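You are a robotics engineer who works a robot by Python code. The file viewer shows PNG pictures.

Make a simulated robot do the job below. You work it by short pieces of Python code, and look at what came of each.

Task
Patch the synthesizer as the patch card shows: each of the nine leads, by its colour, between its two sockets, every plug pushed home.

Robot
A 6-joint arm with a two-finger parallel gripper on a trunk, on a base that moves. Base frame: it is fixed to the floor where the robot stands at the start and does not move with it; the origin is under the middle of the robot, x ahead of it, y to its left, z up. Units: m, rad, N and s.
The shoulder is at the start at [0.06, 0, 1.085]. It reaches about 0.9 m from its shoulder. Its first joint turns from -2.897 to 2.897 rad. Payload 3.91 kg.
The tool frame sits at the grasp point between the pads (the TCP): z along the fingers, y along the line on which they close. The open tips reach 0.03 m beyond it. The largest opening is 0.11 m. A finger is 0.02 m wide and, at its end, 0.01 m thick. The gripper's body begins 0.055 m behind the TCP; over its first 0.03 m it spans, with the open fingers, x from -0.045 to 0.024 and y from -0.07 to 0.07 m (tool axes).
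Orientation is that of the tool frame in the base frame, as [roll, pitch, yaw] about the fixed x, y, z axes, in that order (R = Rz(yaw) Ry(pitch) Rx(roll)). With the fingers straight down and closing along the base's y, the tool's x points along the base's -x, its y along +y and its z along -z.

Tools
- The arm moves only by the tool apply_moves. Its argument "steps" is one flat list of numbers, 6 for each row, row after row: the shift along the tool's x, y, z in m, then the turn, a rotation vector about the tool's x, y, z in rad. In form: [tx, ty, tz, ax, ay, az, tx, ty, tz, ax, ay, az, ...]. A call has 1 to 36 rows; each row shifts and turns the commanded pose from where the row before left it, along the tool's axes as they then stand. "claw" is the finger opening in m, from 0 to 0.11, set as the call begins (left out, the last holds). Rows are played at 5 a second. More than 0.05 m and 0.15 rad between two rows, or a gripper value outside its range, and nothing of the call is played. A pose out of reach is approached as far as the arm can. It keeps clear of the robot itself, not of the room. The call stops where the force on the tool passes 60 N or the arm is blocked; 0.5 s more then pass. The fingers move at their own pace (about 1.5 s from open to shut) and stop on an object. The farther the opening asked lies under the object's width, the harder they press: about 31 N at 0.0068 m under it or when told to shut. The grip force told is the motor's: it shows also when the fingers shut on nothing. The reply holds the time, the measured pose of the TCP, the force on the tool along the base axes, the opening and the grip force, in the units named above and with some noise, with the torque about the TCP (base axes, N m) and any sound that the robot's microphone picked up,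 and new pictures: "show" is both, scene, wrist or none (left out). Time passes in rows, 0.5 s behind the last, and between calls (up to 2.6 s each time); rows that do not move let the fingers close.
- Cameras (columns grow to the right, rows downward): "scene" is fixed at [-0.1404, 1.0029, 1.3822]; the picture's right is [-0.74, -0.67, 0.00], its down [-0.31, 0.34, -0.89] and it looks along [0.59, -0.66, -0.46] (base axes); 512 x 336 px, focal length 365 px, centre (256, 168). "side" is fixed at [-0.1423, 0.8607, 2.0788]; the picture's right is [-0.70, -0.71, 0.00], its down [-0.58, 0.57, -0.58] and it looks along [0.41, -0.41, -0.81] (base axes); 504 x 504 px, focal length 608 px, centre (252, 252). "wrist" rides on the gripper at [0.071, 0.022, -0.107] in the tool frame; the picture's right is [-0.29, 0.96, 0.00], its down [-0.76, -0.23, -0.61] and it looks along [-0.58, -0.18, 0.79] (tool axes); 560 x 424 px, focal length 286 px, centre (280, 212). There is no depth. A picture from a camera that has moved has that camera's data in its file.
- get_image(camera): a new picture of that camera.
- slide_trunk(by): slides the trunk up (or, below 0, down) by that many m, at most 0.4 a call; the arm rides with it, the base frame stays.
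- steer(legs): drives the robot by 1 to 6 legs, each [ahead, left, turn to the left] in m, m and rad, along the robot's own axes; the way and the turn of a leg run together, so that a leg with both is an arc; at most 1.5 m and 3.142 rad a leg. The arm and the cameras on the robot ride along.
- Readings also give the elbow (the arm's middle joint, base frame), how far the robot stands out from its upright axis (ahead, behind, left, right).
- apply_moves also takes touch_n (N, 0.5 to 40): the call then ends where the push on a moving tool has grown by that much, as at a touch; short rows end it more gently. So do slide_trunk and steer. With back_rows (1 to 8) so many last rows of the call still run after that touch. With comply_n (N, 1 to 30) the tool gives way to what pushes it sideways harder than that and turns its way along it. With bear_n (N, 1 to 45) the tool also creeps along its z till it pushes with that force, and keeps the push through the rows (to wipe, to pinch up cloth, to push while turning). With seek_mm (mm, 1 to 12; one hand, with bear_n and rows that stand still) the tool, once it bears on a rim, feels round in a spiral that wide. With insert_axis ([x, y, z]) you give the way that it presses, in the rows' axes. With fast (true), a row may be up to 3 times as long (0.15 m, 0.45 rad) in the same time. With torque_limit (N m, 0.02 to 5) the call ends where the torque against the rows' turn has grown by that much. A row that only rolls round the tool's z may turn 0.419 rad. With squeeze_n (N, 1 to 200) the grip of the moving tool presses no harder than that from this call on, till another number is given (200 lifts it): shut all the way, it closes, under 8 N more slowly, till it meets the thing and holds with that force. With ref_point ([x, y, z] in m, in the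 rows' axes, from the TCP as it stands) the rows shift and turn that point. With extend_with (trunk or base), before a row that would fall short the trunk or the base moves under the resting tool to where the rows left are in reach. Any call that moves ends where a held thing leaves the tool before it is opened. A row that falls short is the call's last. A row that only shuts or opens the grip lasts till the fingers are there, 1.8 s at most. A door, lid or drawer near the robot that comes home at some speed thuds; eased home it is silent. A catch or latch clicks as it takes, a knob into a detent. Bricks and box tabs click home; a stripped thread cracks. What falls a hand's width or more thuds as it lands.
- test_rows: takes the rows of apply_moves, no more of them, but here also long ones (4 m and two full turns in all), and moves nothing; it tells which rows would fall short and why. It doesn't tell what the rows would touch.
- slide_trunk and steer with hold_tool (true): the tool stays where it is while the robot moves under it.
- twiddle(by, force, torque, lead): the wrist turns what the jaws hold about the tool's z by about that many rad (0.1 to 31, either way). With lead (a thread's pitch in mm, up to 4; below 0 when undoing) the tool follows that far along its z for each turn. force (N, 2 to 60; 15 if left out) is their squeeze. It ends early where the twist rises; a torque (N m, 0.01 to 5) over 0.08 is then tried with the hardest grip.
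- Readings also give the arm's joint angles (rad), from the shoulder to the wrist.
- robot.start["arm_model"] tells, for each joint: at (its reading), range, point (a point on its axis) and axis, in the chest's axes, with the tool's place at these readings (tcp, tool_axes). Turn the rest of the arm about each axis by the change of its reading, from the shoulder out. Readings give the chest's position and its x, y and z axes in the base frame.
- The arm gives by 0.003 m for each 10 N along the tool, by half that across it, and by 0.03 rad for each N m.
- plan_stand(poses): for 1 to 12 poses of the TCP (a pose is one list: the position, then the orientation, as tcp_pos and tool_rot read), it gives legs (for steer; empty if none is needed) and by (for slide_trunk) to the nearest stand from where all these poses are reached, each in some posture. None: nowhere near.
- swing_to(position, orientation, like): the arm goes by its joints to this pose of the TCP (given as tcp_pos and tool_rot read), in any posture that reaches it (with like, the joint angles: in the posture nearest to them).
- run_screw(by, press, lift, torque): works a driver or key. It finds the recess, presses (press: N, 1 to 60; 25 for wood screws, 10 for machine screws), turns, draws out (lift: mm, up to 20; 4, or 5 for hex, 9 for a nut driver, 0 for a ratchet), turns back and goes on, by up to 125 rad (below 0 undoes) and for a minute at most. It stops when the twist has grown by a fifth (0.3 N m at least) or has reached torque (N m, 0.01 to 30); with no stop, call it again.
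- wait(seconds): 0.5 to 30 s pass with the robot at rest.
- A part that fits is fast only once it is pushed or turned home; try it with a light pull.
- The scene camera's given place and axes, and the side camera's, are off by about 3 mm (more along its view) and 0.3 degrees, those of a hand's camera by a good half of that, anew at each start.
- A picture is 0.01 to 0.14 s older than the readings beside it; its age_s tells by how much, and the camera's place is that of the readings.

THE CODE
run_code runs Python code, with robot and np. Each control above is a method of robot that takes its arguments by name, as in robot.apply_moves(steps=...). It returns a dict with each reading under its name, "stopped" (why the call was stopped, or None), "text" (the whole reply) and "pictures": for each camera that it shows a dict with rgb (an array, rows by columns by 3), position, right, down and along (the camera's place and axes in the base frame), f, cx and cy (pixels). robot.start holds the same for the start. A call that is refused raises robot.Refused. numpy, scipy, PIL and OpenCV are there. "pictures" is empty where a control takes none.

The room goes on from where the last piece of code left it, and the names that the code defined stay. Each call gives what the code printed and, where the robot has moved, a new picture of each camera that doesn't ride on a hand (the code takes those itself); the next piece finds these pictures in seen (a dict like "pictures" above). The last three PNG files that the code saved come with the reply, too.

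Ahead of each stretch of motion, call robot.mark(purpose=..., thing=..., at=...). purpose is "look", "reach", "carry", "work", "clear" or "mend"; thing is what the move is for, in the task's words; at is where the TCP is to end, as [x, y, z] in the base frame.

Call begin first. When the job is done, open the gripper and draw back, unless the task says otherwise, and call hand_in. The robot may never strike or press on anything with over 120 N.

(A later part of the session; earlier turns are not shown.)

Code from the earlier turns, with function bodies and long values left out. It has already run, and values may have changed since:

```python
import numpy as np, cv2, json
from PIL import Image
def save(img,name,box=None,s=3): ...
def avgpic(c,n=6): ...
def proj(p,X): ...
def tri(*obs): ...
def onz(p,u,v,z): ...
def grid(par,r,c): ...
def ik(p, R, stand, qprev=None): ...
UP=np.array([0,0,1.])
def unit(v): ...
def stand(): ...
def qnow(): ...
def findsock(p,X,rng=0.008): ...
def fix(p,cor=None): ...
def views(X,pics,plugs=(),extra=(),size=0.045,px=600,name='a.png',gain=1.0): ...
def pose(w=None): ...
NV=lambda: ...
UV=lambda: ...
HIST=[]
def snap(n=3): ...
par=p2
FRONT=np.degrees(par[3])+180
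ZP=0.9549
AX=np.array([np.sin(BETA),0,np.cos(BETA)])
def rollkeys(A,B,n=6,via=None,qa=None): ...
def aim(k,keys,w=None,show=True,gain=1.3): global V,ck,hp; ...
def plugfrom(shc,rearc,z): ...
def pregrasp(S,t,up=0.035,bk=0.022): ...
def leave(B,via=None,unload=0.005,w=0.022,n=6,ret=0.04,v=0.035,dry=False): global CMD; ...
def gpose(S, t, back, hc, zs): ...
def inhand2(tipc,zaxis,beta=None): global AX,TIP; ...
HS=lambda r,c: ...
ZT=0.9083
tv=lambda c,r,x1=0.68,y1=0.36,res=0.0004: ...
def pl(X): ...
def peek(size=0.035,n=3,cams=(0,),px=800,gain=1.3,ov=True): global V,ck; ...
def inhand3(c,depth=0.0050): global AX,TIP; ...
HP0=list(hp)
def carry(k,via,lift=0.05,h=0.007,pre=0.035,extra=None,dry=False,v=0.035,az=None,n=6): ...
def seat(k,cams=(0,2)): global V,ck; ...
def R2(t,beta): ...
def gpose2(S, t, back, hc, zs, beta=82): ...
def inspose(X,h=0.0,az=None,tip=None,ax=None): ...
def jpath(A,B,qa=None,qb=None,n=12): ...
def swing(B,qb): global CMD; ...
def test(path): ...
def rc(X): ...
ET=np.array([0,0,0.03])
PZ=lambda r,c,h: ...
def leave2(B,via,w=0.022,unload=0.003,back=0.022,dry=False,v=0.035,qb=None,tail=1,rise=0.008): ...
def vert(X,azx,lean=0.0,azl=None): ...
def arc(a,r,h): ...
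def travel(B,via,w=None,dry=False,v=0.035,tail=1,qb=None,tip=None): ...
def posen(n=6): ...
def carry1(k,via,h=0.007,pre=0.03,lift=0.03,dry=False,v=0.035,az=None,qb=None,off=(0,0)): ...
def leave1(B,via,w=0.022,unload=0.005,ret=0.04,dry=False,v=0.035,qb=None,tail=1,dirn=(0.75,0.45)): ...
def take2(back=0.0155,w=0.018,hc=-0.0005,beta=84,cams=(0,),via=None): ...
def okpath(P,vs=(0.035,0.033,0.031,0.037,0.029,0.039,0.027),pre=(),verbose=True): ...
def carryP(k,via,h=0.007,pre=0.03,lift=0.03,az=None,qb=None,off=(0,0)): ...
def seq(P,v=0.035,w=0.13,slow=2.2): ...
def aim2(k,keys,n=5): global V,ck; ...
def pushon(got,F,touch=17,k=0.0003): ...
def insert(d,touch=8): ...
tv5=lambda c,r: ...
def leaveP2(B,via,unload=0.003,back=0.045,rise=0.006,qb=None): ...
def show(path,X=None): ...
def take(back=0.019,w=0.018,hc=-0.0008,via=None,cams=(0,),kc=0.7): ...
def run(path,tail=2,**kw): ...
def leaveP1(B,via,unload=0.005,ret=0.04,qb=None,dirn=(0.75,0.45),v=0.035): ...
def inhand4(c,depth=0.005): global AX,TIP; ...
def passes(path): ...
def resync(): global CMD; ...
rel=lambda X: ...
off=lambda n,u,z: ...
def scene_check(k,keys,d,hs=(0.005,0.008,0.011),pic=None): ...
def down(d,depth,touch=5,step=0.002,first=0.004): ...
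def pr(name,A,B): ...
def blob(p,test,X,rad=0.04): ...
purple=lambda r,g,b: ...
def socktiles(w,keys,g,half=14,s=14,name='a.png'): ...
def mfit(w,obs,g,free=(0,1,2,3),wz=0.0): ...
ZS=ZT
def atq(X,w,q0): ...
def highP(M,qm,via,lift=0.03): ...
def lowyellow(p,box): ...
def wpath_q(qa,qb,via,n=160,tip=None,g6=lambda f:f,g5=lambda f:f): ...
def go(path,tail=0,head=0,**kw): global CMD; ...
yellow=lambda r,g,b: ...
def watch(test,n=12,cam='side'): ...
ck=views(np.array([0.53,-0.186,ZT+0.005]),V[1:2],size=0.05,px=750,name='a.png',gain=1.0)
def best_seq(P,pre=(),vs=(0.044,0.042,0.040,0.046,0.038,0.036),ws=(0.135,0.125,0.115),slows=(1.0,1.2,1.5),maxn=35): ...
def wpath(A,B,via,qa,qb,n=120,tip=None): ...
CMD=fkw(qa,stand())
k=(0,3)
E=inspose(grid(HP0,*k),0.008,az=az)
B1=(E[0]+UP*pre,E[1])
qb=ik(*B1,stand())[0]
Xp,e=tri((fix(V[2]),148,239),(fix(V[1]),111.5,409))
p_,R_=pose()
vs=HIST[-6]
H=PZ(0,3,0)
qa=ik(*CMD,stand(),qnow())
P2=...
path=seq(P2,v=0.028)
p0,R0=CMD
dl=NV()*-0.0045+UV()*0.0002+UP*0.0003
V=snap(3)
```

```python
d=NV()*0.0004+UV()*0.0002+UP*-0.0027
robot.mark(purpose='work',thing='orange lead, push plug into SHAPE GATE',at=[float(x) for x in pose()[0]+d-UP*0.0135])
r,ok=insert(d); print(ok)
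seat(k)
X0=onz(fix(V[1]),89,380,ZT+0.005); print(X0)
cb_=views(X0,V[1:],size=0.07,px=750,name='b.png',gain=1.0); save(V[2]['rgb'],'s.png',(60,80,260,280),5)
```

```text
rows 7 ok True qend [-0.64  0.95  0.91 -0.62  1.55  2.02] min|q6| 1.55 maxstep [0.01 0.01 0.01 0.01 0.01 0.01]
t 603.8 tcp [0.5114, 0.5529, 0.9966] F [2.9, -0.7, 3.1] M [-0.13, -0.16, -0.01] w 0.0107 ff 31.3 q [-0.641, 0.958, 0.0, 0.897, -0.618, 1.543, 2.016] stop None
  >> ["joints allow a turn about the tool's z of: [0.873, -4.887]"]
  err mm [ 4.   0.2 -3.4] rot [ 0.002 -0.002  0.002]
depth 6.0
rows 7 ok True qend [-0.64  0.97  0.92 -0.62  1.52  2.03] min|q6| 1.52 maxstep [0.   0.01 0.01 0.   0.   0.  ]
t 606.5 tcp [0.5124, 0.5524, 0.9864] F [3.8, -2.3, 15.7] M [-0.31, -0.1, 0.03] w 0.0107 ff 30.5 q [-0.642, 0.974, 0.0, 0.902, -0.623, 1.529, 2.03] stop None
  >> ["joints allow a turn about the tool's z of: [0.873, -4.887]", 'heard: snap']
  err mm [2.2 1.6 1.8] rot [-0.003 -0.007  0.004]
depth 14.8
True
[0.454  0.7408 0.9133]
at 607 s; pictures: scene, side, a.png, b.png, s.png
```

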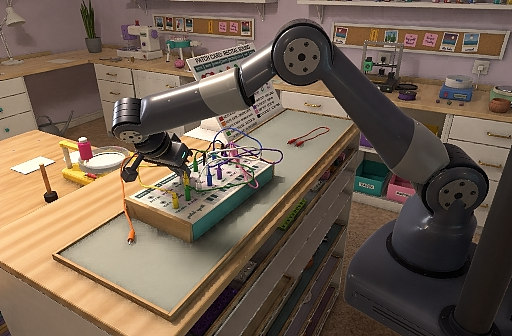

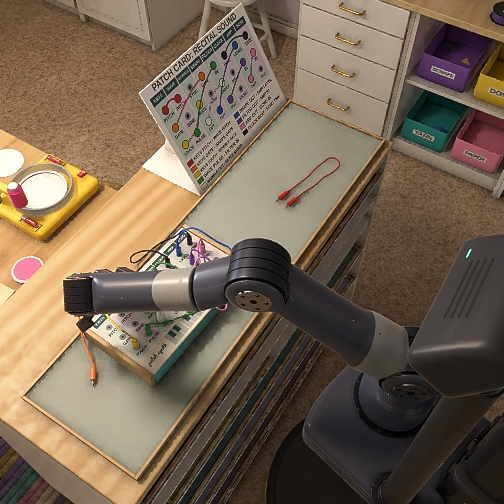

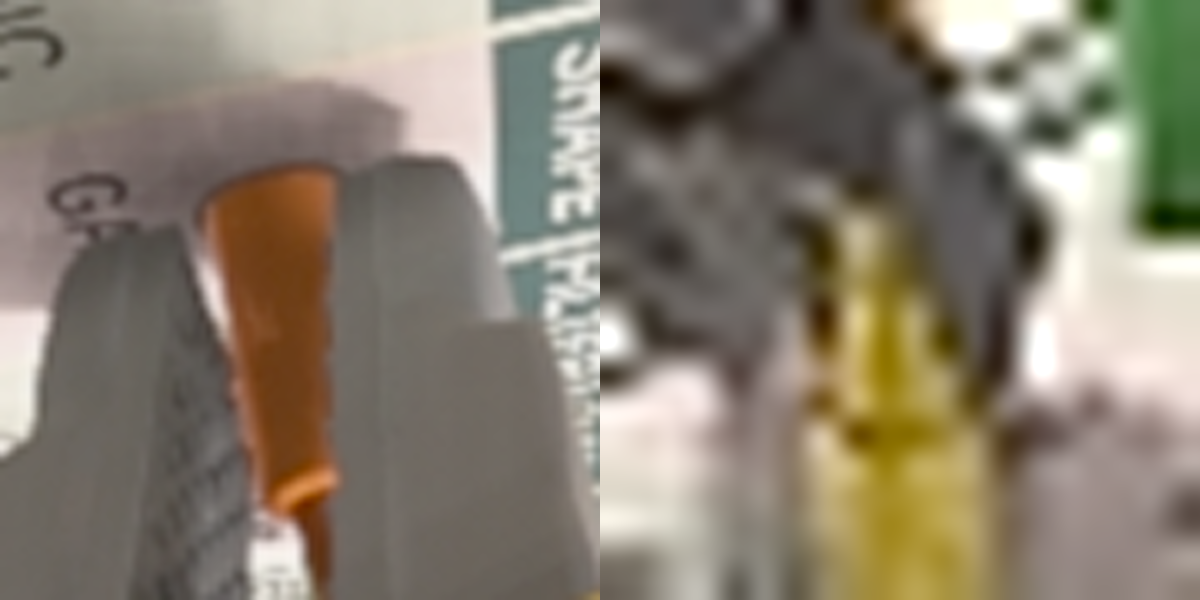

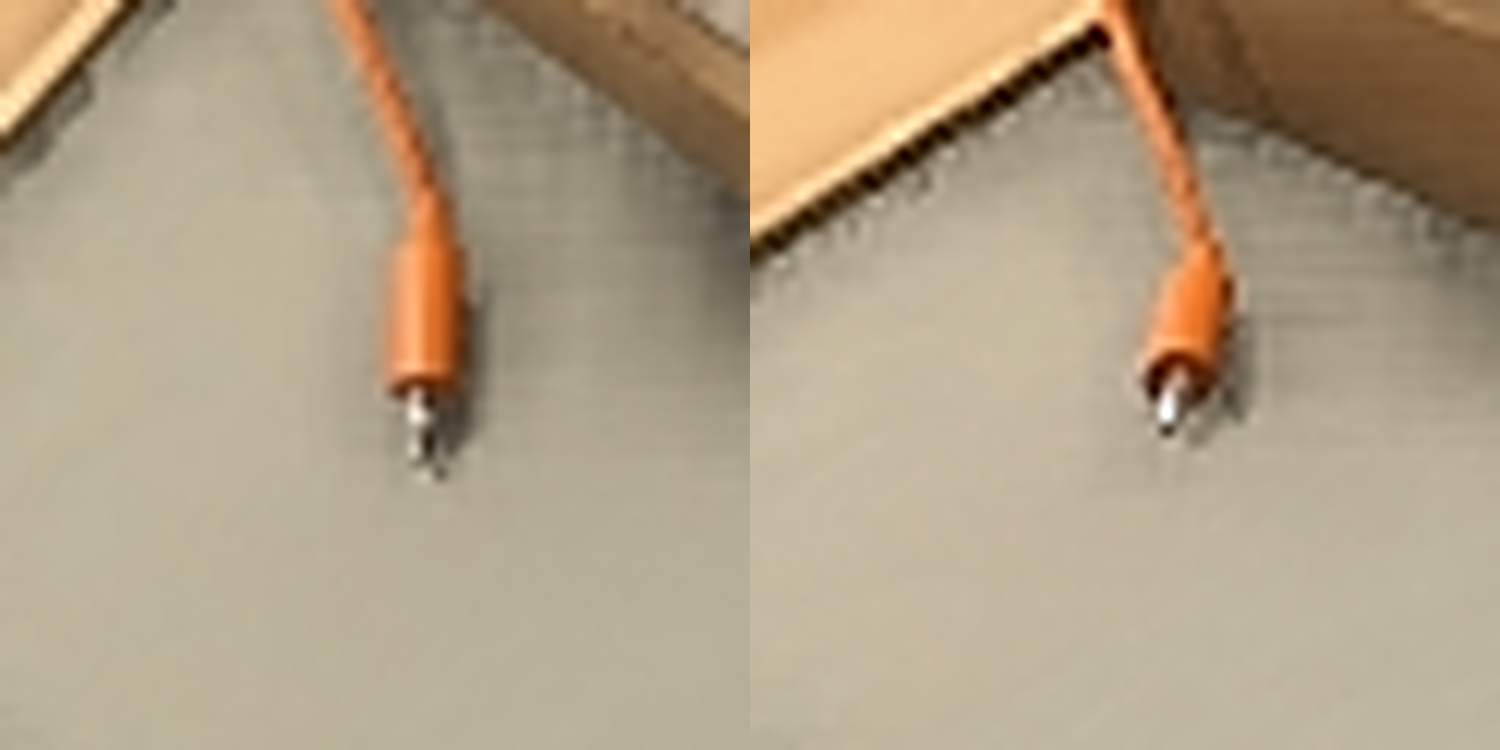

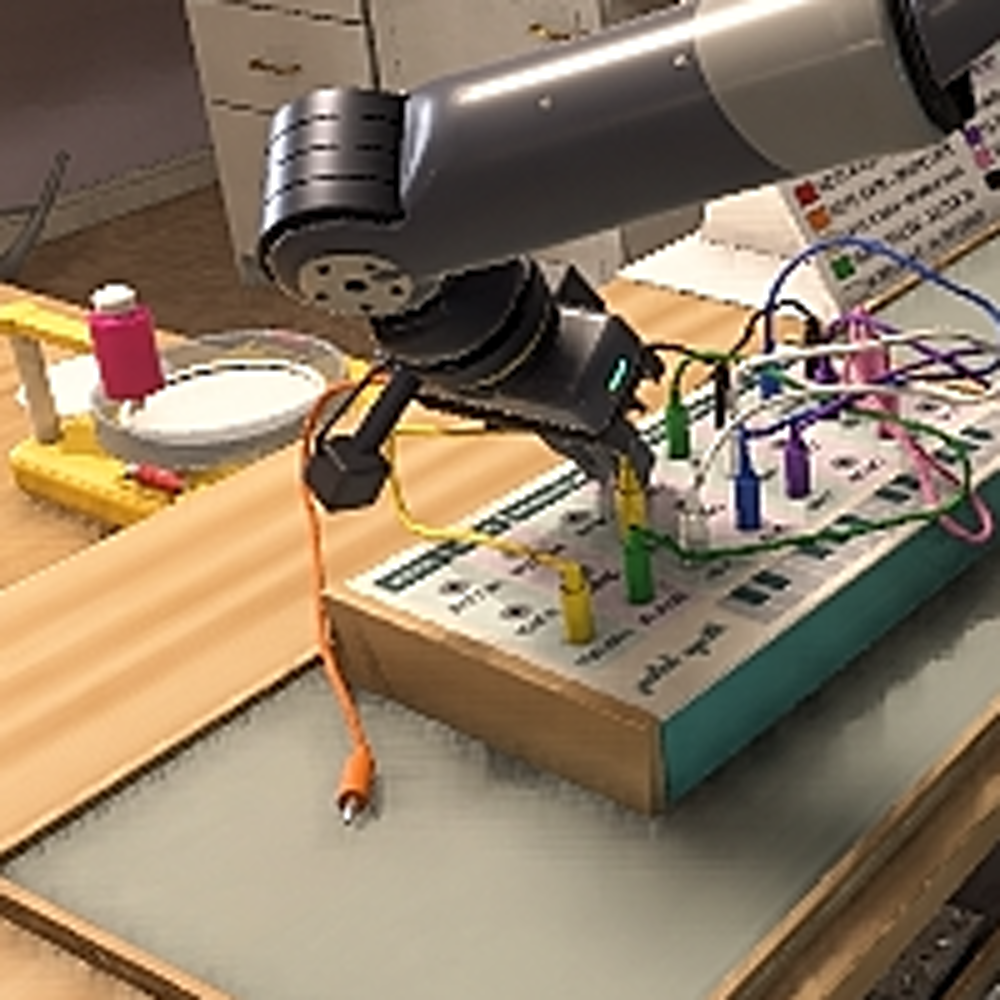

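```python
S,t=plugfrom(cb_(421,388),cb_(428,250),ZT+0.0052)
S=S+np.array([-0.008,0.0,0])
B=gpose2(S,t,0.015,0.058,ZT,beta=84); st_=stand(); qs=ik(*B,st_); print(qnow(),np.round(qs[0],2))
via=[PZ(0,2.3,0.21),PZ(1.0,-1.5,0.20),np.array([S[0]+0.005,S[1]-0.005,1.06])]
p0,R0=CMD; p1=p0+UP*0.0055; A=(p1+(-R0[:,2]*0.75+UP*0.45)*0.04,R0); qa=ik(*A,st_,qnow())
P=[(p1+(A[0]-p1)*f,R0) for f in np.linspace(0,1,8)[:-1]]+wpath(A,B,via,qa,qs[0],tip=ET)
path=[CMD,(p0+UP*0.003,R0),(p1,R0)]+seq(P,w=0.142); print(len(path)); show(path)
if passes(path) and len(path)<=36:
    robot.mark(purpose='reach',thing='orange lead, second plug',at=[float(x) for x in B[0]])
    r=run(path,tail=1,claw=0.02)
    for i in range(4): snap(2)
    peek(size=0.05,cams=(0,1,2),px=640,gain=1.0)
```

```text
S [0.4481 0.7353 0.9135] az 141.2 len 26.0
[-0.642  0.974  0.902 -0.623  1.529  2.03 ] [-0.68  0.99  0.7   0.1   1.47 -1.79]
34
rows 33 ok True qend [-0.68  0.99  0.7   0.1   1.47 -1.79] min|q6| 1.47 maxstep [0.02 0.05 0.06 0.03 0.07 0.16]
[[ 0.97  0.97  0.95  0.88  0.81  0.76  0.74  0.72  0.72  0.73  0.75  0.78  0.81  0.85  0.89  0.94  0.99]
 [-0.62 -0.62 -0.61 -0.58 -0.52 -0.47 -0.42 -0.37 -0.32 -0.27 -0.22 -0.17 -0.12 -0.07 -0.01  0.04  0.09]
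 [ 1.53  1.54  1.58  1.64  1.62  1.61  1.6   1.58  1.57  1.56  1.55  1.54  1.52  1.51  1.5   1.48  1.47]
 [ 2.03  2.02  2.01  1.8   1.51  1.23  0.96  0.7   0.44  0.18 -0.08 -0.34 -0.61 -0.89 -1.17 -1.46 -1.74]]
[[0.1, 3.0, 7.4], [0.1, 3.0, 12.9], [0.1, 2.8, 28.4], [0.1, 2.4, 82.2], [0.2, 2.1, 118.0], [0.3, 1.7, 141.9], [0.4, 1.2, 156.7], [0.5, 0.7, 164.0], [0.6, 0.1, 165.0], [0.7, -0.4, 160.5], [0.8, -0.9, 151.0], [0.8, -1.3, 137.0], [0.9, -1.6, 119.0], [0.9, -1.9, 97.3], [0.9, -2.1, 72.4], [0.9, -2.2, 44.9], [0.8, -2.2, 17.7]]
body low [59, 65, 80, 134, 170, 195, 211, 220, 223, 221, 215, 205, 192, 174, 153, 128, 100]
every row is in reach
rows 33 ok True qend [-0.68  0.99  0.7   0.1   1.47 -1.79] min|q6| 1.47 maxstep [0.02 0.05 0.06 0.03 0.07 0.16]
t 614.5 tcp [0.4624, 0.7223, 0.9941] F [0.1, -0.3, -1.1] M [0.02, -0.02, 0.04] w 0.0198 ff 0.1 q [-0.681, 1.005, 0.0, 0.686, 0.108, 1.471, -1.792] stop None
  >> ["joints allow a turn about the tool's z of: [4.712, -1.222]"]
  err mm [ 4.9  1.9 -2.3] rot [ 0.004  0.003 -0.001]
corner [-13.2  -4.6  57.9]
at 614 s; pictures: scene, side, a.png
```

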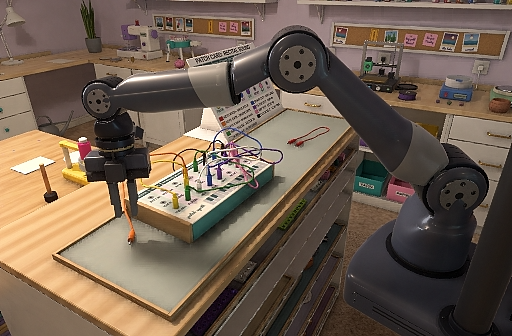

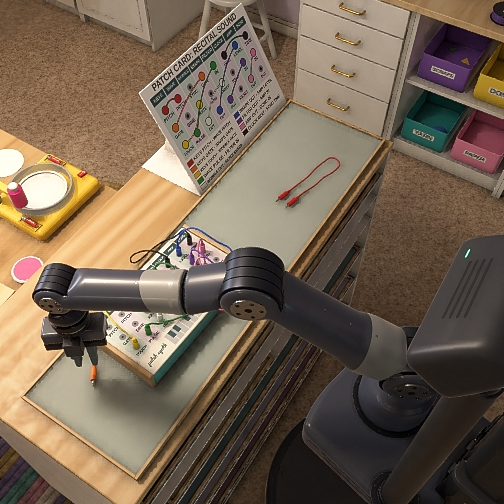

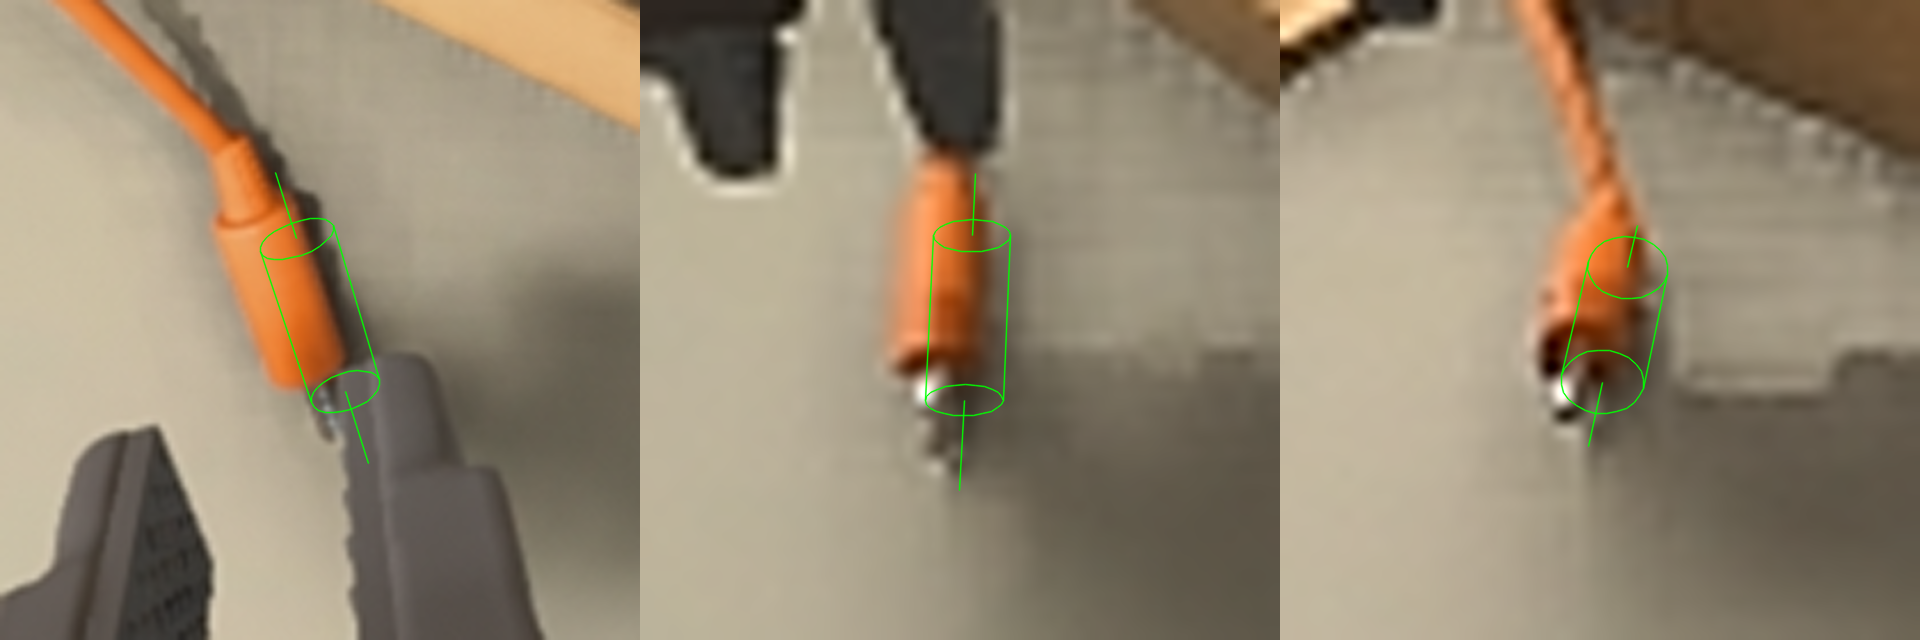

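```python
S,t=plugfrom(ck(309,367),ck(253,211),ZT+0.0052)
CMD=(CMD[0]+np.array([0.0028,0.001,-0.0012]),CMD[1])
robot.mark(purpose='reach',thing='orange lead, second plug',at=[float(x) for x in gpose2(S,t,0.016,-0.0005,ZS,beta=84)[0]])
take2(back=0.016,w=0.019,via=[UP*0.02,UP*0.01])
save(V[0]['rgb'],'w.png',None,2)
```

```text
S [0.4472 0.7349 0.9135] az 142.3 len 25.9
offset [ 2.1  0.9 -1.1]
rows 7 ok True qend [-0.68  1.05  0.77  0.1   1.35 -1.82] min|q6| 1.35 maxstep [0.   0.01 0.02 0.   0.02 0.01]
t 616.0 tcp [0.4613, 0.7217, 0.9385] F [2.1, 0.2, 5.3] M [-0.04, -0.06, 0.06] w 0.0194 ff 0.0 q [-0.681, 1.054, 0.0, 0.764, 0.11, 1.346, -1.82] stop None
  >> ["joints allow a turn about the tool's z of: [4.712, -1.047]"]
  err mm [ 1.5 -1.9  0.8] rot [ 0.002  0.001 -0.003]
t 616.9 tcp [0.4606, 0.7206, 0.9386] F [-0.6, -1.8, 7.7] M [-0.06, 0.07, -0.01] w 0.0103 ff 30.8 q [-0.681, 1.054, 0.0, 0.763, 0.113, 1.349, -1.824] stop None
  >> ['mean force: [-0.54, -1.94, 6.52]', "joints allow a turn about the tool's z of: [4.712, -1.047]"]
corner [-6.5  3.   2.1]
at 617 s; pictures: scene, side, a.png, w.png
```

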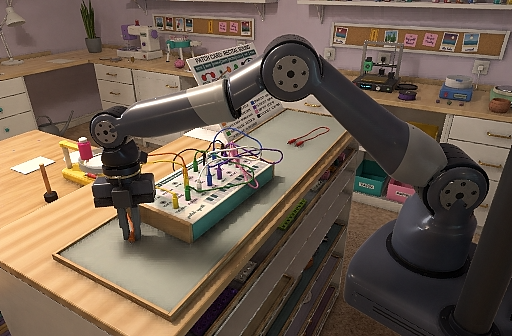

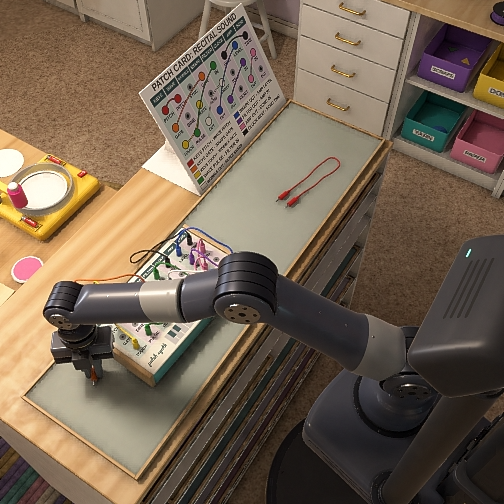

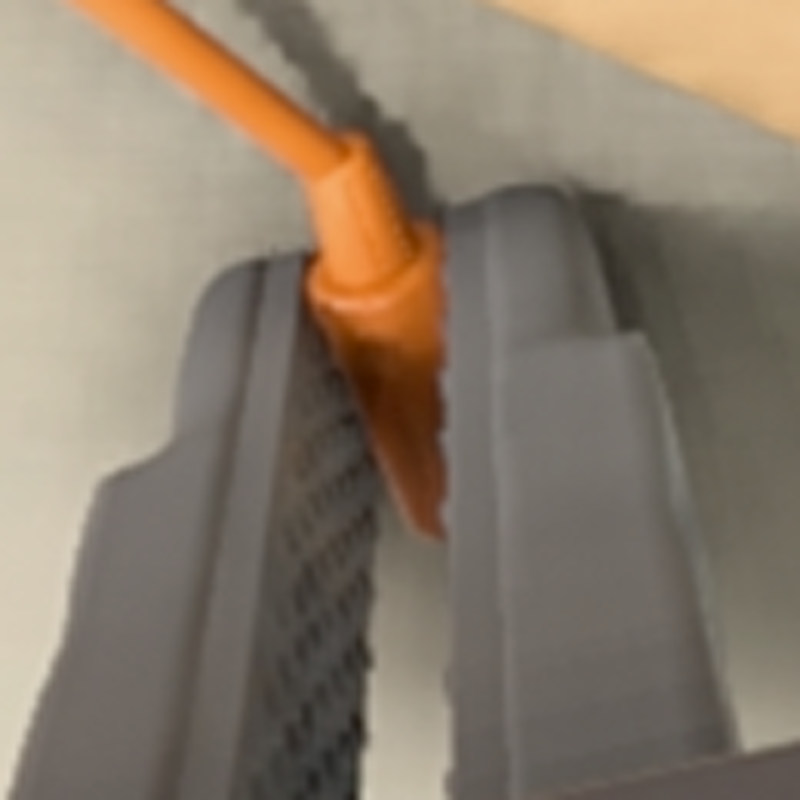

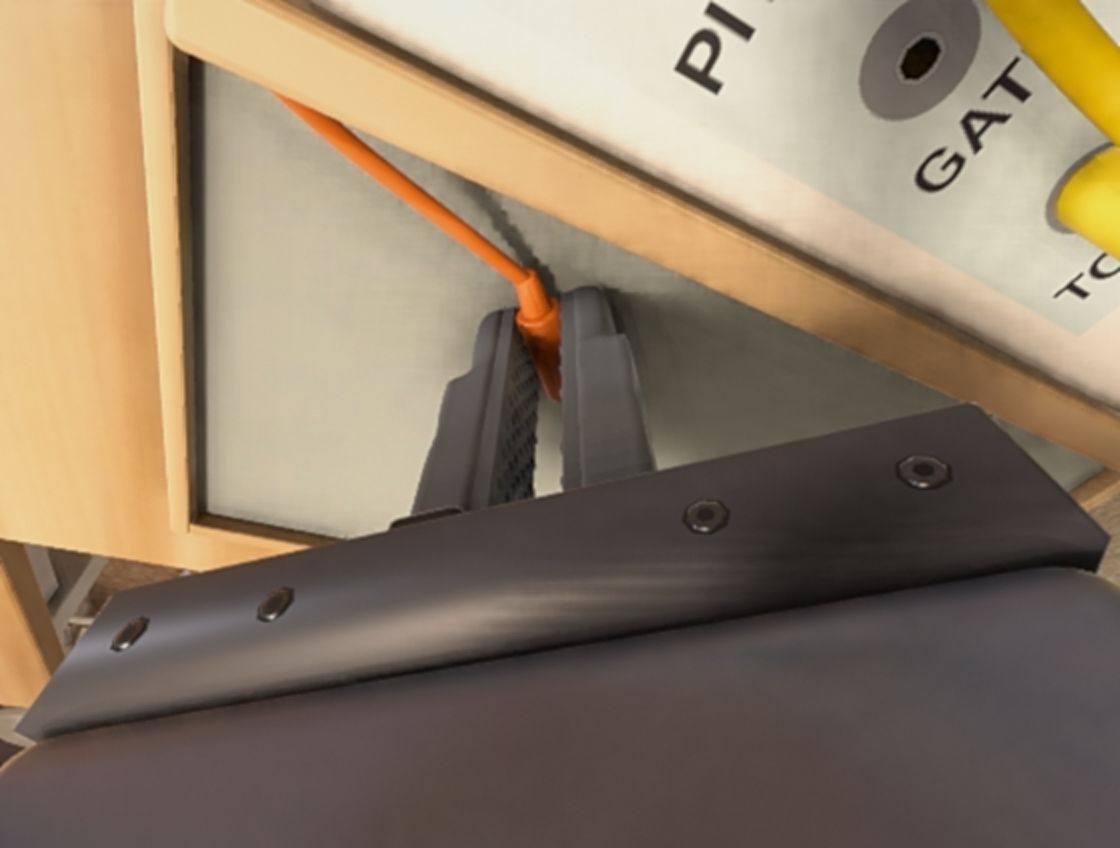

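```python
inhand4(ck(376,268),depth=0.0053); resync()
fw=fix(V[0]); H10=onz(fw,460,29,ZP); print('hole',H10)
for z in (0,0.003):
    print(z,[round(float((onz(fw,u/2,v/2,ZP+z)-H10)@UV())*1e3,1) for u,v in((200,57),(600,245),(950,402),(330,18),(700,200),(1100,408))])
def handpts(w=0.011):
    P_=[]
    for sy in(-1,1):
        for z,th in((0.03,0.010),(0.01,0.012),(-0.02,0.015),(-0.05,0.017)):
            for x in(-0.01,0.01): P_+=[(x,sy*w/2,z),(x,sy*(w/2+th),z)]
    for z in(-0.055,-0.085,-0.11):
        for y in np.linspace(-0.07,0.07,9): P_+=[(-0.024,y,z),(0.024,y,z)]
        for y in(-0.025,0,0.025): P_+=[(-0.045,y,z)]
    for a in np.linspace(0,2*np.pi,12,endpoint=False):
        P_+=[(0.045*np.cos(a),0.045*np.sin(a),z) for z in(-0.14,-0.17)]+[(0.06*np.cos(a),0.06*np.sin(a),z) for z in(-0.205,-0.24)]
    P_+=[(0.071+dx,0.022+dy,-0.107+dz) for dx in(-0.015,0.022) for dy in(-0.018,0.018) for dz in(-0.03,0.008)]
    return np.array(P_)
FILLED=[(0,5),(0,7),(1,7),(2,6),(0,4),(2,1),(0,6),(2,3),(1,6),(2,4),(1,4),(2,2),(1,2),(2,0),(0,3)]
def clear(p,R,w=0.011,skip=()):
    X=p+handpts(w)@R.T; o=grid(HP0,0,0); n=(X-o)@NV(); u=(X-o)@UV(); z=X[:,2]-ZP
    dn=np.maximum(np.maximum(n-0.048,-0.139-n),0); du=np.maximum(np.maximum(u-0.040,-0.306-u),0); dz=np.maximum(z-0.001,0)
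    ds=np.sqrt(dn**2+du**2+dz**2).min(); dt=(X[:,2]-ZT).min()
    dp=min(np.sqrt(np.maximum(np.hypot(*(X[:,:2]-grid(HP0,*kk)[:2]).T)-0.0055,0)**2+np.maximum(z-0.039,0)**2).min() for kk in FILLED if kk not in skip)
    return [int(ds*1e3),int(dt*1e3),int(dp*1e3)]
k=(1,0); az=FRONT-69
E=inspose(grid(HP0,*k),0.007,az=az); hz=unit(E[1][:,2]*[1,1,0]); B1=(E[0]-hz*0.028+UP*0.010,E[1]); qs=ik(*B1,stand()); print(qnow(),[np.round(q,2) for q in qs],'seated',clear(E[0]-UP*0.021,E[1]))
A=(CMD[0]+UP*0.035,CMD[1]); qa=ik(*A,stand(),qnow())
P=[(CMD[0]+UP*0.035*f,CMD[1]) for f in np.linspace(0,1,8)[:-1]]+wpath(A,B1,[np.array([0.432,0.75,1.0]),np.array([0.44,0.70,0.99])],qa,qs[0])+[(B1[0]+(E[0]-B1[0])*f,E[1]) for f in np.linspace(0,1,12)[1:]]
path=seq(P,v=0.022); print(len(path)); show(path,TIP); print([clear(*x) for x in path])
save(V[2]['rgb'],'s.png',(60,80,260,280),5)
```

```text
rear [ 8.7 -1.1 24.8] TIP [-30.1  -1.   29.2] beta -83.6 beyond low edge 19.8
resync [ 0.007  0.005 -0.001] [ 0.5 -0.8  0.5]
hole [0.4628 0.6391 0.9549]
0 [37.9, 38.4, 37.8, 27.4, 26.3, 26.1]
0.003 [36.7, 37.2, 36.6, 26.6, 25.6, 25.4]
[-0.681  1.054  0.763  0.113  1.349 -1.824] [array([-1.02,  1.28,  0.68, -1.26,  1.98, -1.09]), array([-1.02,  1.28,  0.68,  1.88, -1.98,  2.05])] seated [3, 26, 11]
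18
rows 17 ok True qend [-0.98  1.26  0.76 -1.26  1.93 -1.04] min|q6| 1.35 maxstep [0.05 0.04 0.05 0.12 0.05 0.07]
[[ 1.05  1.02  1.01  1.02  1.06  1.11  1.17  1.25  1.26]
 [ 0.11  0.11 -0.12 -0.36 -0.58 -0.79 -0.99 -1.18 -1.26]
 [ 1.35  1.42  1.52  1.62  1.71  1.79  1.87  1.95  1.94]
 [-1.82 -1.82 -1.69 -1.56 -1.45 -1.34 -1.23 -1.13 -1.05]]
[[1.3, -2.8, -41.0], [1.3, -2.8, -8.7], [1.3, -2.8, 15.3], [1.3, -2.5, 27.2], [1.3, -2.1, 31.4], [1.3, -1.7, 30.3], [1.3, -1.3, 25.8], [1.3, -0.8, 19.2], [1.1, -0.1, 8.6]]
body low [36, 68, 95, 98, 89, 71, 48, 22, 3]
every row is in reach
[[19, 0, 17], [23, 10, 19], [24, 32, 34], [27, 50, 55], [31, 62, 72], [38, 71, 69], [45, 78, 64], [47, 83, 60], [47, 86, 55], [47, 88, 51], [46, 89, 47], [44, 89, 40], [41, 88, 33], [39, 81, 27], [37, 68, 21], [33, 55, 15], [27, 49, 14], [23, 47, 11]]
at 617 s; pictures: scene, side, s.png
```

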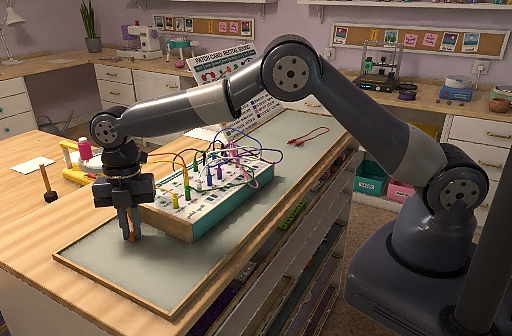

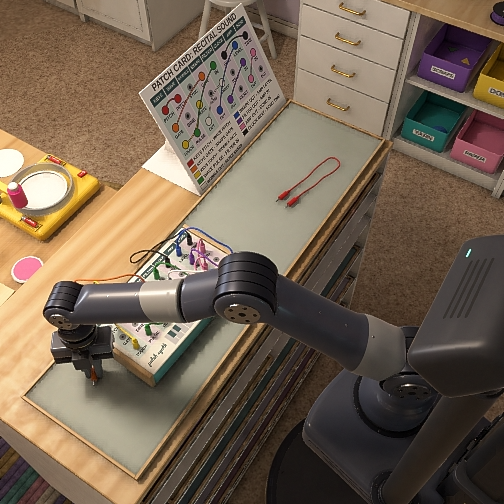

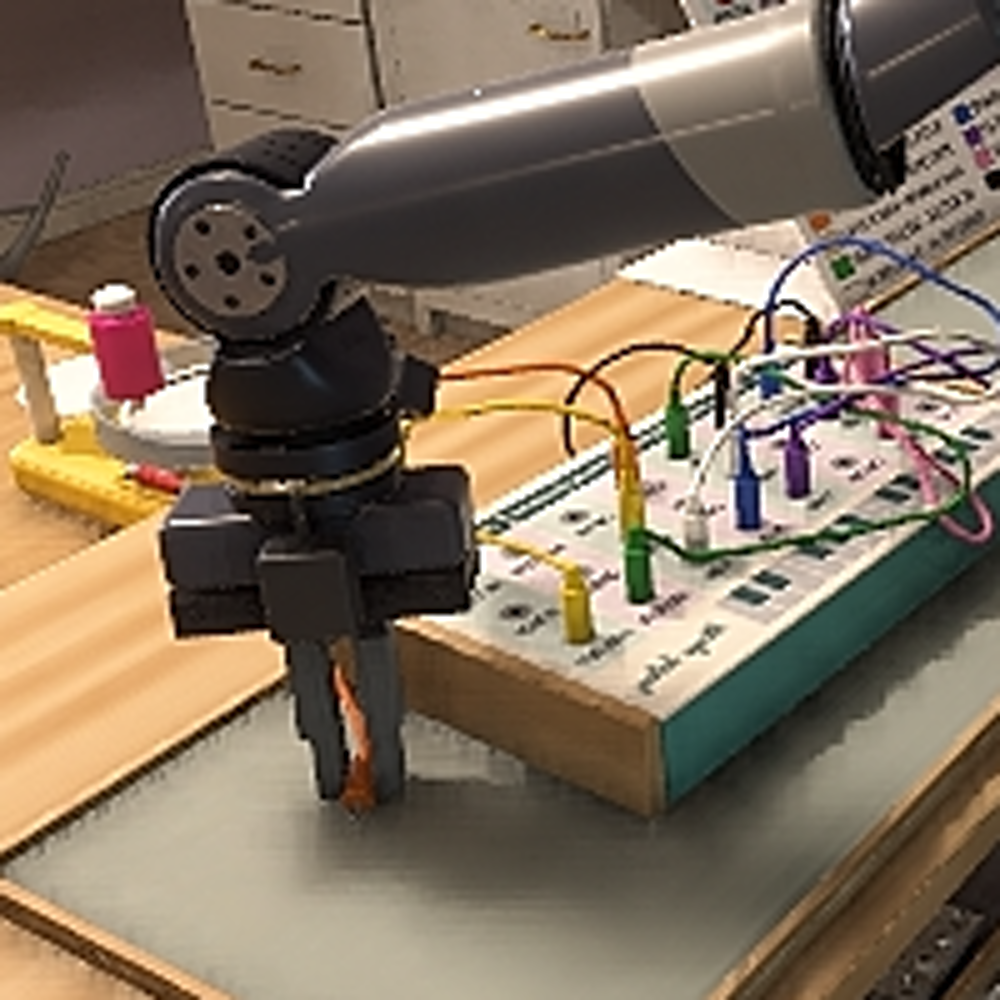

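```python
az=FRONT-68
E=inspose(grid(HP0,*k),0.007,az=az); hz=unit(E[1][:,2]*[1,1,0]); B1=(E[0]-hz*0.026+UP*0.010,E[1]); qs=ik(*B1,stand())
P=[(CMD[0]+UP*0.035*f,CMD[1]) for f in np.linspace(0,1,8)[:-1]]+wpath(A,B1,[np.array([0.432,0.75,1.0]),np.array([0.44,0.70,0.99])],qa,qs[0])+[(B1[0]+(E[0]-B1[0])*f,E[1]) for f in np.linspace(0,1,12)[1:]]
path=seq(P,v=0.022)
if passes(path):
    robot.mark(purpose='carry',thing='orange lead, second plug to KEYS GATE',at=[float(x) for x in path[-1][0]])
    r=run(path); hp=[0.4835,0.509,0.9545,0.168,0.038,0.038]
    V=snap(4); save(V[0]['rgb'],'w.png',None,2)
    p_,R_=pose(V[0]); ck=views(PZ(1,0,0.01),V[1:],size=0.035,px=600,name='a.png',gain=0.9,plugs=[(p_+R_@(TIP-AX*0.0135),R_@AX)],extra=[([grid(par,*k),grid(par,*k)+UP*0.002],(255,0,0))])
```

```text
rows 17 ok True qend [-0.98  1.25  0.79 -1.26  1.91 -1.03] min|q6| 1.35 maxstep [0.05 0.04 0.05 0.12 0.05 0.07]
t 620.8 tcp [0.4463, 0.6593, 0.9917] F [0.2, 0.7, 0.8] M [0.03, 0.02, 0.02] w 0.0103 ff 31.1 q [-0.983, 1.244, 0.0, 0.792, -1.258, 1.906, -1.023] stop None
  >> ['mean force: [0.01, 0.13, -0.19]', "joints allow a turn about the tool's z of: [4.014, -1.92]"]
  err mm [ 0.1  0.3 -1.3] rot [ 0.    -0.001  0.002]
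at 621 s; pictures: scene, side, w.png, a.png
```

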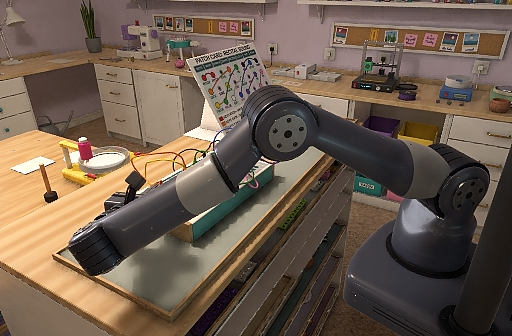

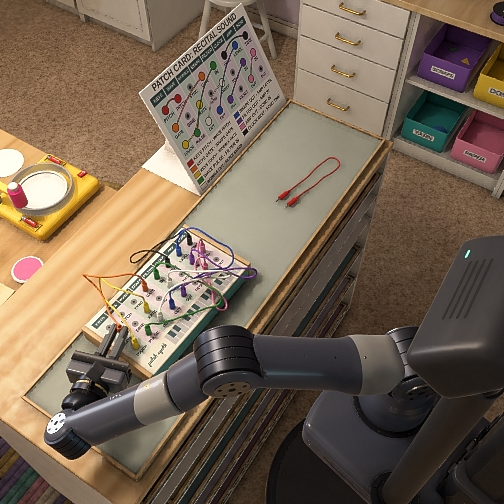

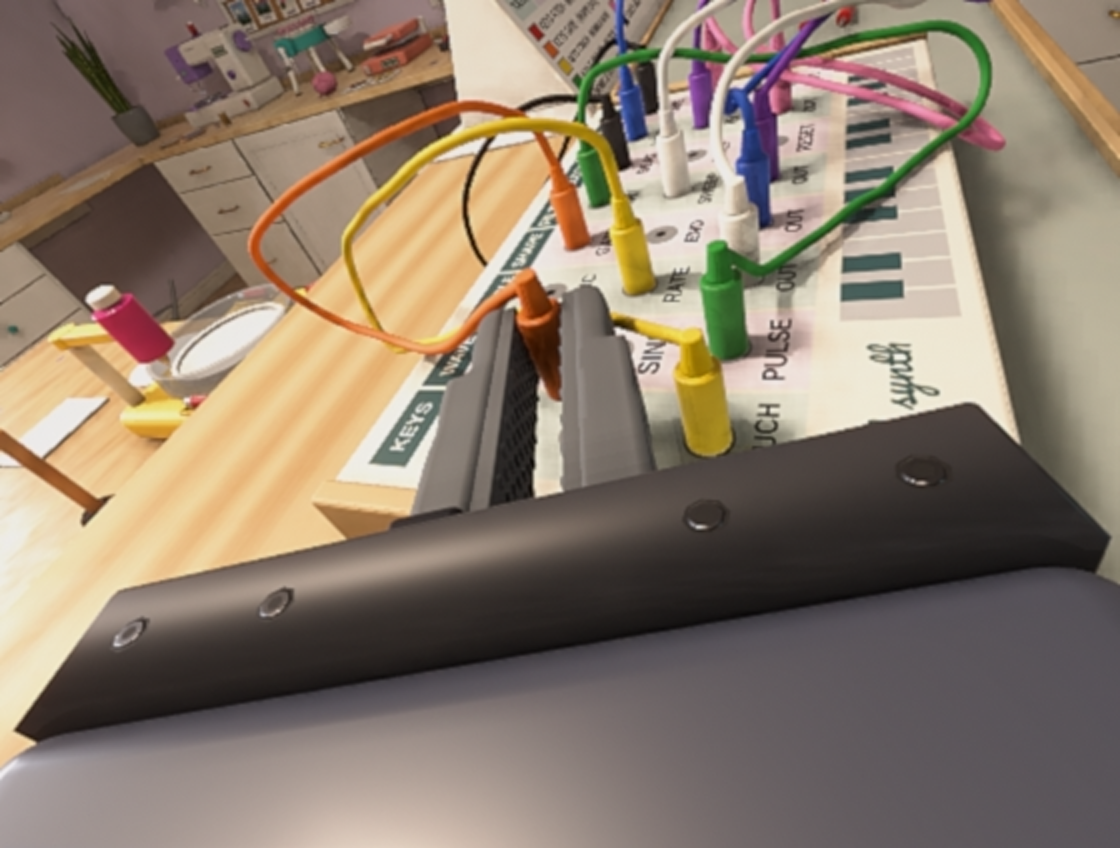

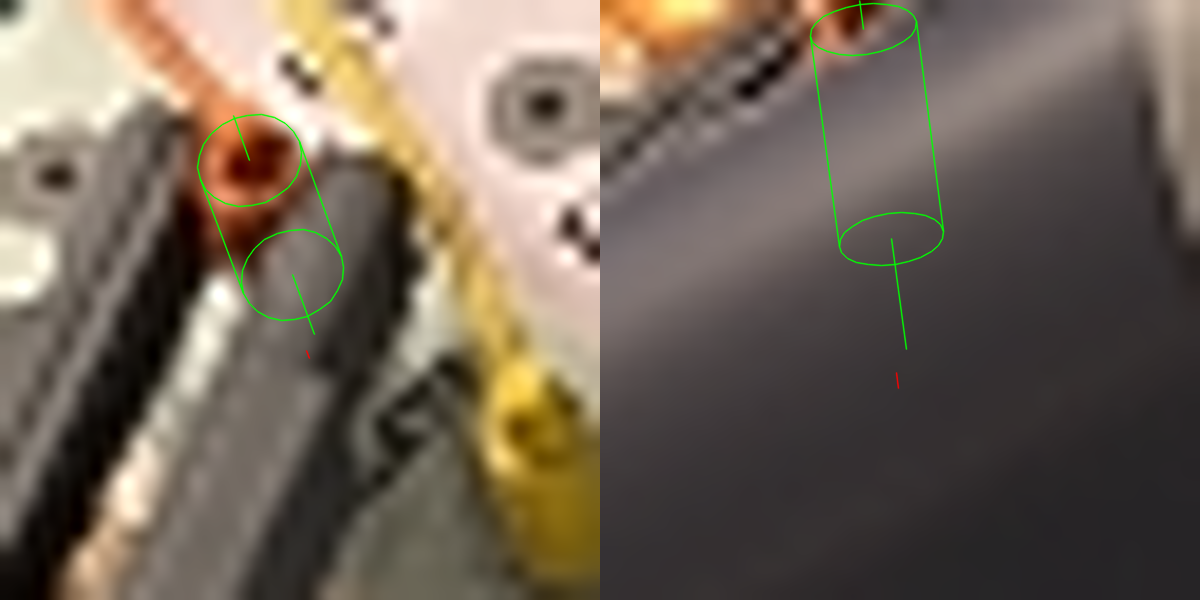

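```python
def ringtiles(w,keys,g,half=18,s=11,name='a.png',r0=0.0069):
    f=fix(w); ims=[]; org=[]; a=np.linspace(0,2*np.pi,40)
    for kk in keys:
        X=grid(g,*kk); uv=proj(f,X); x0=int(round(uv[0]))-half; y0=int(round(uv[1]))-half
        im=np.array(Image.fromarray(w['rgb']).crop((x0,y0,x0+2*half,y0+2*half)).resize((2*half*s,)*2,Image.BICUBIC))
        c=((proj(f,X+r0*np.stack([np.cos(a),np.sin(a),0*a],1))-[x0,y0])*s).round().astype(np.int32); cv2.polylines(im,[c],True,(255,0,0),1)
        cv2.drawMarker(im,tuple(int(v) for v in ((uv-[x0,y0])*s).round()),(255,0,0),cv2.MARKER_CROSS,12,1); cv2.putText(im,str(kk),(5,20),0,0.6,(255,0,0),1); ims.append(im); org.append((x0,y0))
    Image.fromarray(np.hstack(ims)).save(name)
    return lambda u,v:np.array(org[int(u//(2*half*s))])+np.array([u%(2*half*s),v])/s
keys=[(2,0),(2,1),(1,2),(1,3),(0,2)]
ct=ringtiles(V[0],keys,hp)
p_,R_=pose(V[0]); dd=grid(hp,*k)-(p_+R_@TIP); print(np.round([dd@NV()*1e3,dd@UV()*1e3,dd[2]*1e3],2))
vs=avgpic('side',10); f1=fix(vs)
for kk in [(0,0),(1,1),(0,1),(0,2)]:
    uv,s_=findsock(f1,grid(par,*kk),0.003); print(kk,np.round(uv-proj(f1,grid(par,*kk)),2),int(s_))
cs=views(p_+R_@(TIP-AX*0.045),[vs],size=0.015,px=700,name='b.png',gain=0.9,plugs=[(p_+R_@(TIP-AX*0.0135),R_@AX)])
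```

```text
[ 0.3   1.06 -5.17]
(0, 0) [-0.11  0.08] 33
(1, 1) [0.12 0.02] 61
(0, 1) [0.13 0.19] 46
(0, 2) [-0.01 -0.11] 59
at 621 s; pictures: a.png, b.png
```

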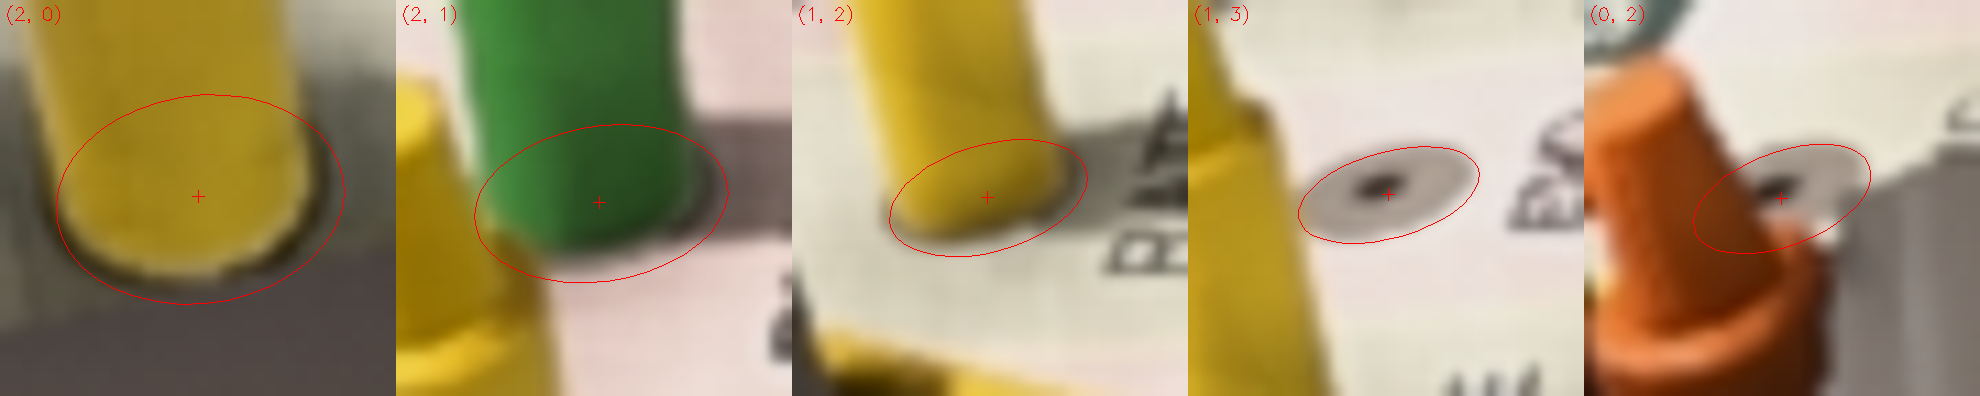

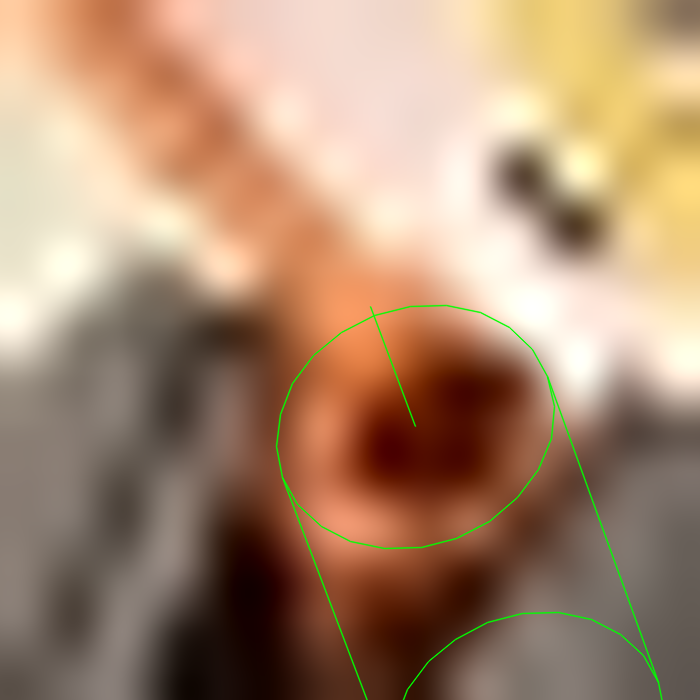

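```python
obs=list(zip(keys,[ct(186,186),ct(589,192),ct(981,190),ct(1383,191),ct(1776,195)]))
h_,d=mfit(V[0],obs,hp); mfit(V[0],obs,hp,free=(0,1,3))
# side camera: rear face centre against the hole
zr=(p_+R_@(TIP-AX*0.0395))[2]; Xr=onz(*cs(420,440),zr); dd=grid(par,*k)-Xr; print('side: hole-plug',np.round([dd@NV()*1e3,dd@UV()*1e3],2),'axis',np.round([(R_@AX)@NV(),(R_@AX)@UV()],3))
ck=views(grid(h_,*k)+UP*0.018,V[:1],size=0.03,px=800,name='w.png',gain=1.2,plugs=[(p_+R_@(TIP-AX*0.0135),R_@AX)],extra=[([grid(h_,*k),grid(h_,*k)+UP*0.002],(255,0,0))])
```

```text
[0.4842 0.5084 0.9545 0.1677] [ 0.  -0.1  0.   0.2 -0.   0.1 -0.1 -0.1  0.1 -0.2] hole-tip [ 0.95  0.38 -5.17] right -1.01
[0.4842 0.5084 0.9545 0.1677] [ 0.  -0.1  0.   0.2 -0.   0.1 -0.1 -0.1  0.1 -0.2] hole-tip [ 0.95  0.38 -5.17] right -1.01
side: hole-plug [1.38 0.77] axis [ 0.001 -0.   ]
at 621 s; pictures: w.png
```

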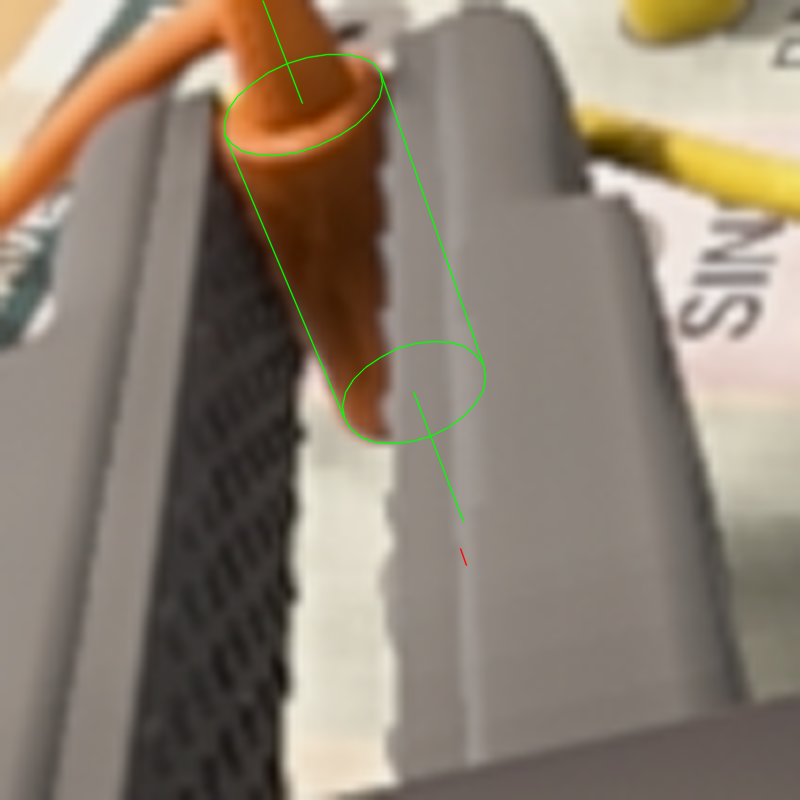

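```python
d=NV()*0.0010+UV()*0.0005+UP*-0.0052
robot.mark(purpose='work',thing='orange lead, push plug into KEYS GATE',at=[float(x) for x in pose()[0]+d-UP*0.0135])
r,ok=insert(d); print(ok)
seat(k,cams=(0,1)); save(V[0]['rgb'],'w.png',None,2)
```

```text
rows 7 ok True qend [-0.98  1.27  0.78 -1.25  1.9  -1.01] min|q6| 1.90 maxstep [0.   0.01 0.01 0.   0.   0.01]
t 622.6 tcp [0.4476, 0.6615, 0.9878] F [1.2, -0.2, -0.8] M [0.0, -0.01, 0.03] w 0.0103 ff 30.8 q [-0.983, 1.258, 0.0, 0.787, -1.258, 1.902, -1.014] stop stopped in row 6: the force on the tool changed by as much as was asked; the commanded pose now lies on the row's line, as far along as the tool got
  >> ["joints allow a turn about the tool's z of: [4.014, -1.92]", "stopped in row 6: the force on the tool changed by as much as was asked; the commanded pose now lies on the row's line, as far along as the tool got"]
  err mm [-1.1 -0.6  5.5] rot [-0.001 -0.004  0.004]
depth 1.2
False
at 623 s; pictures: scene, side, a.png, w.png
```

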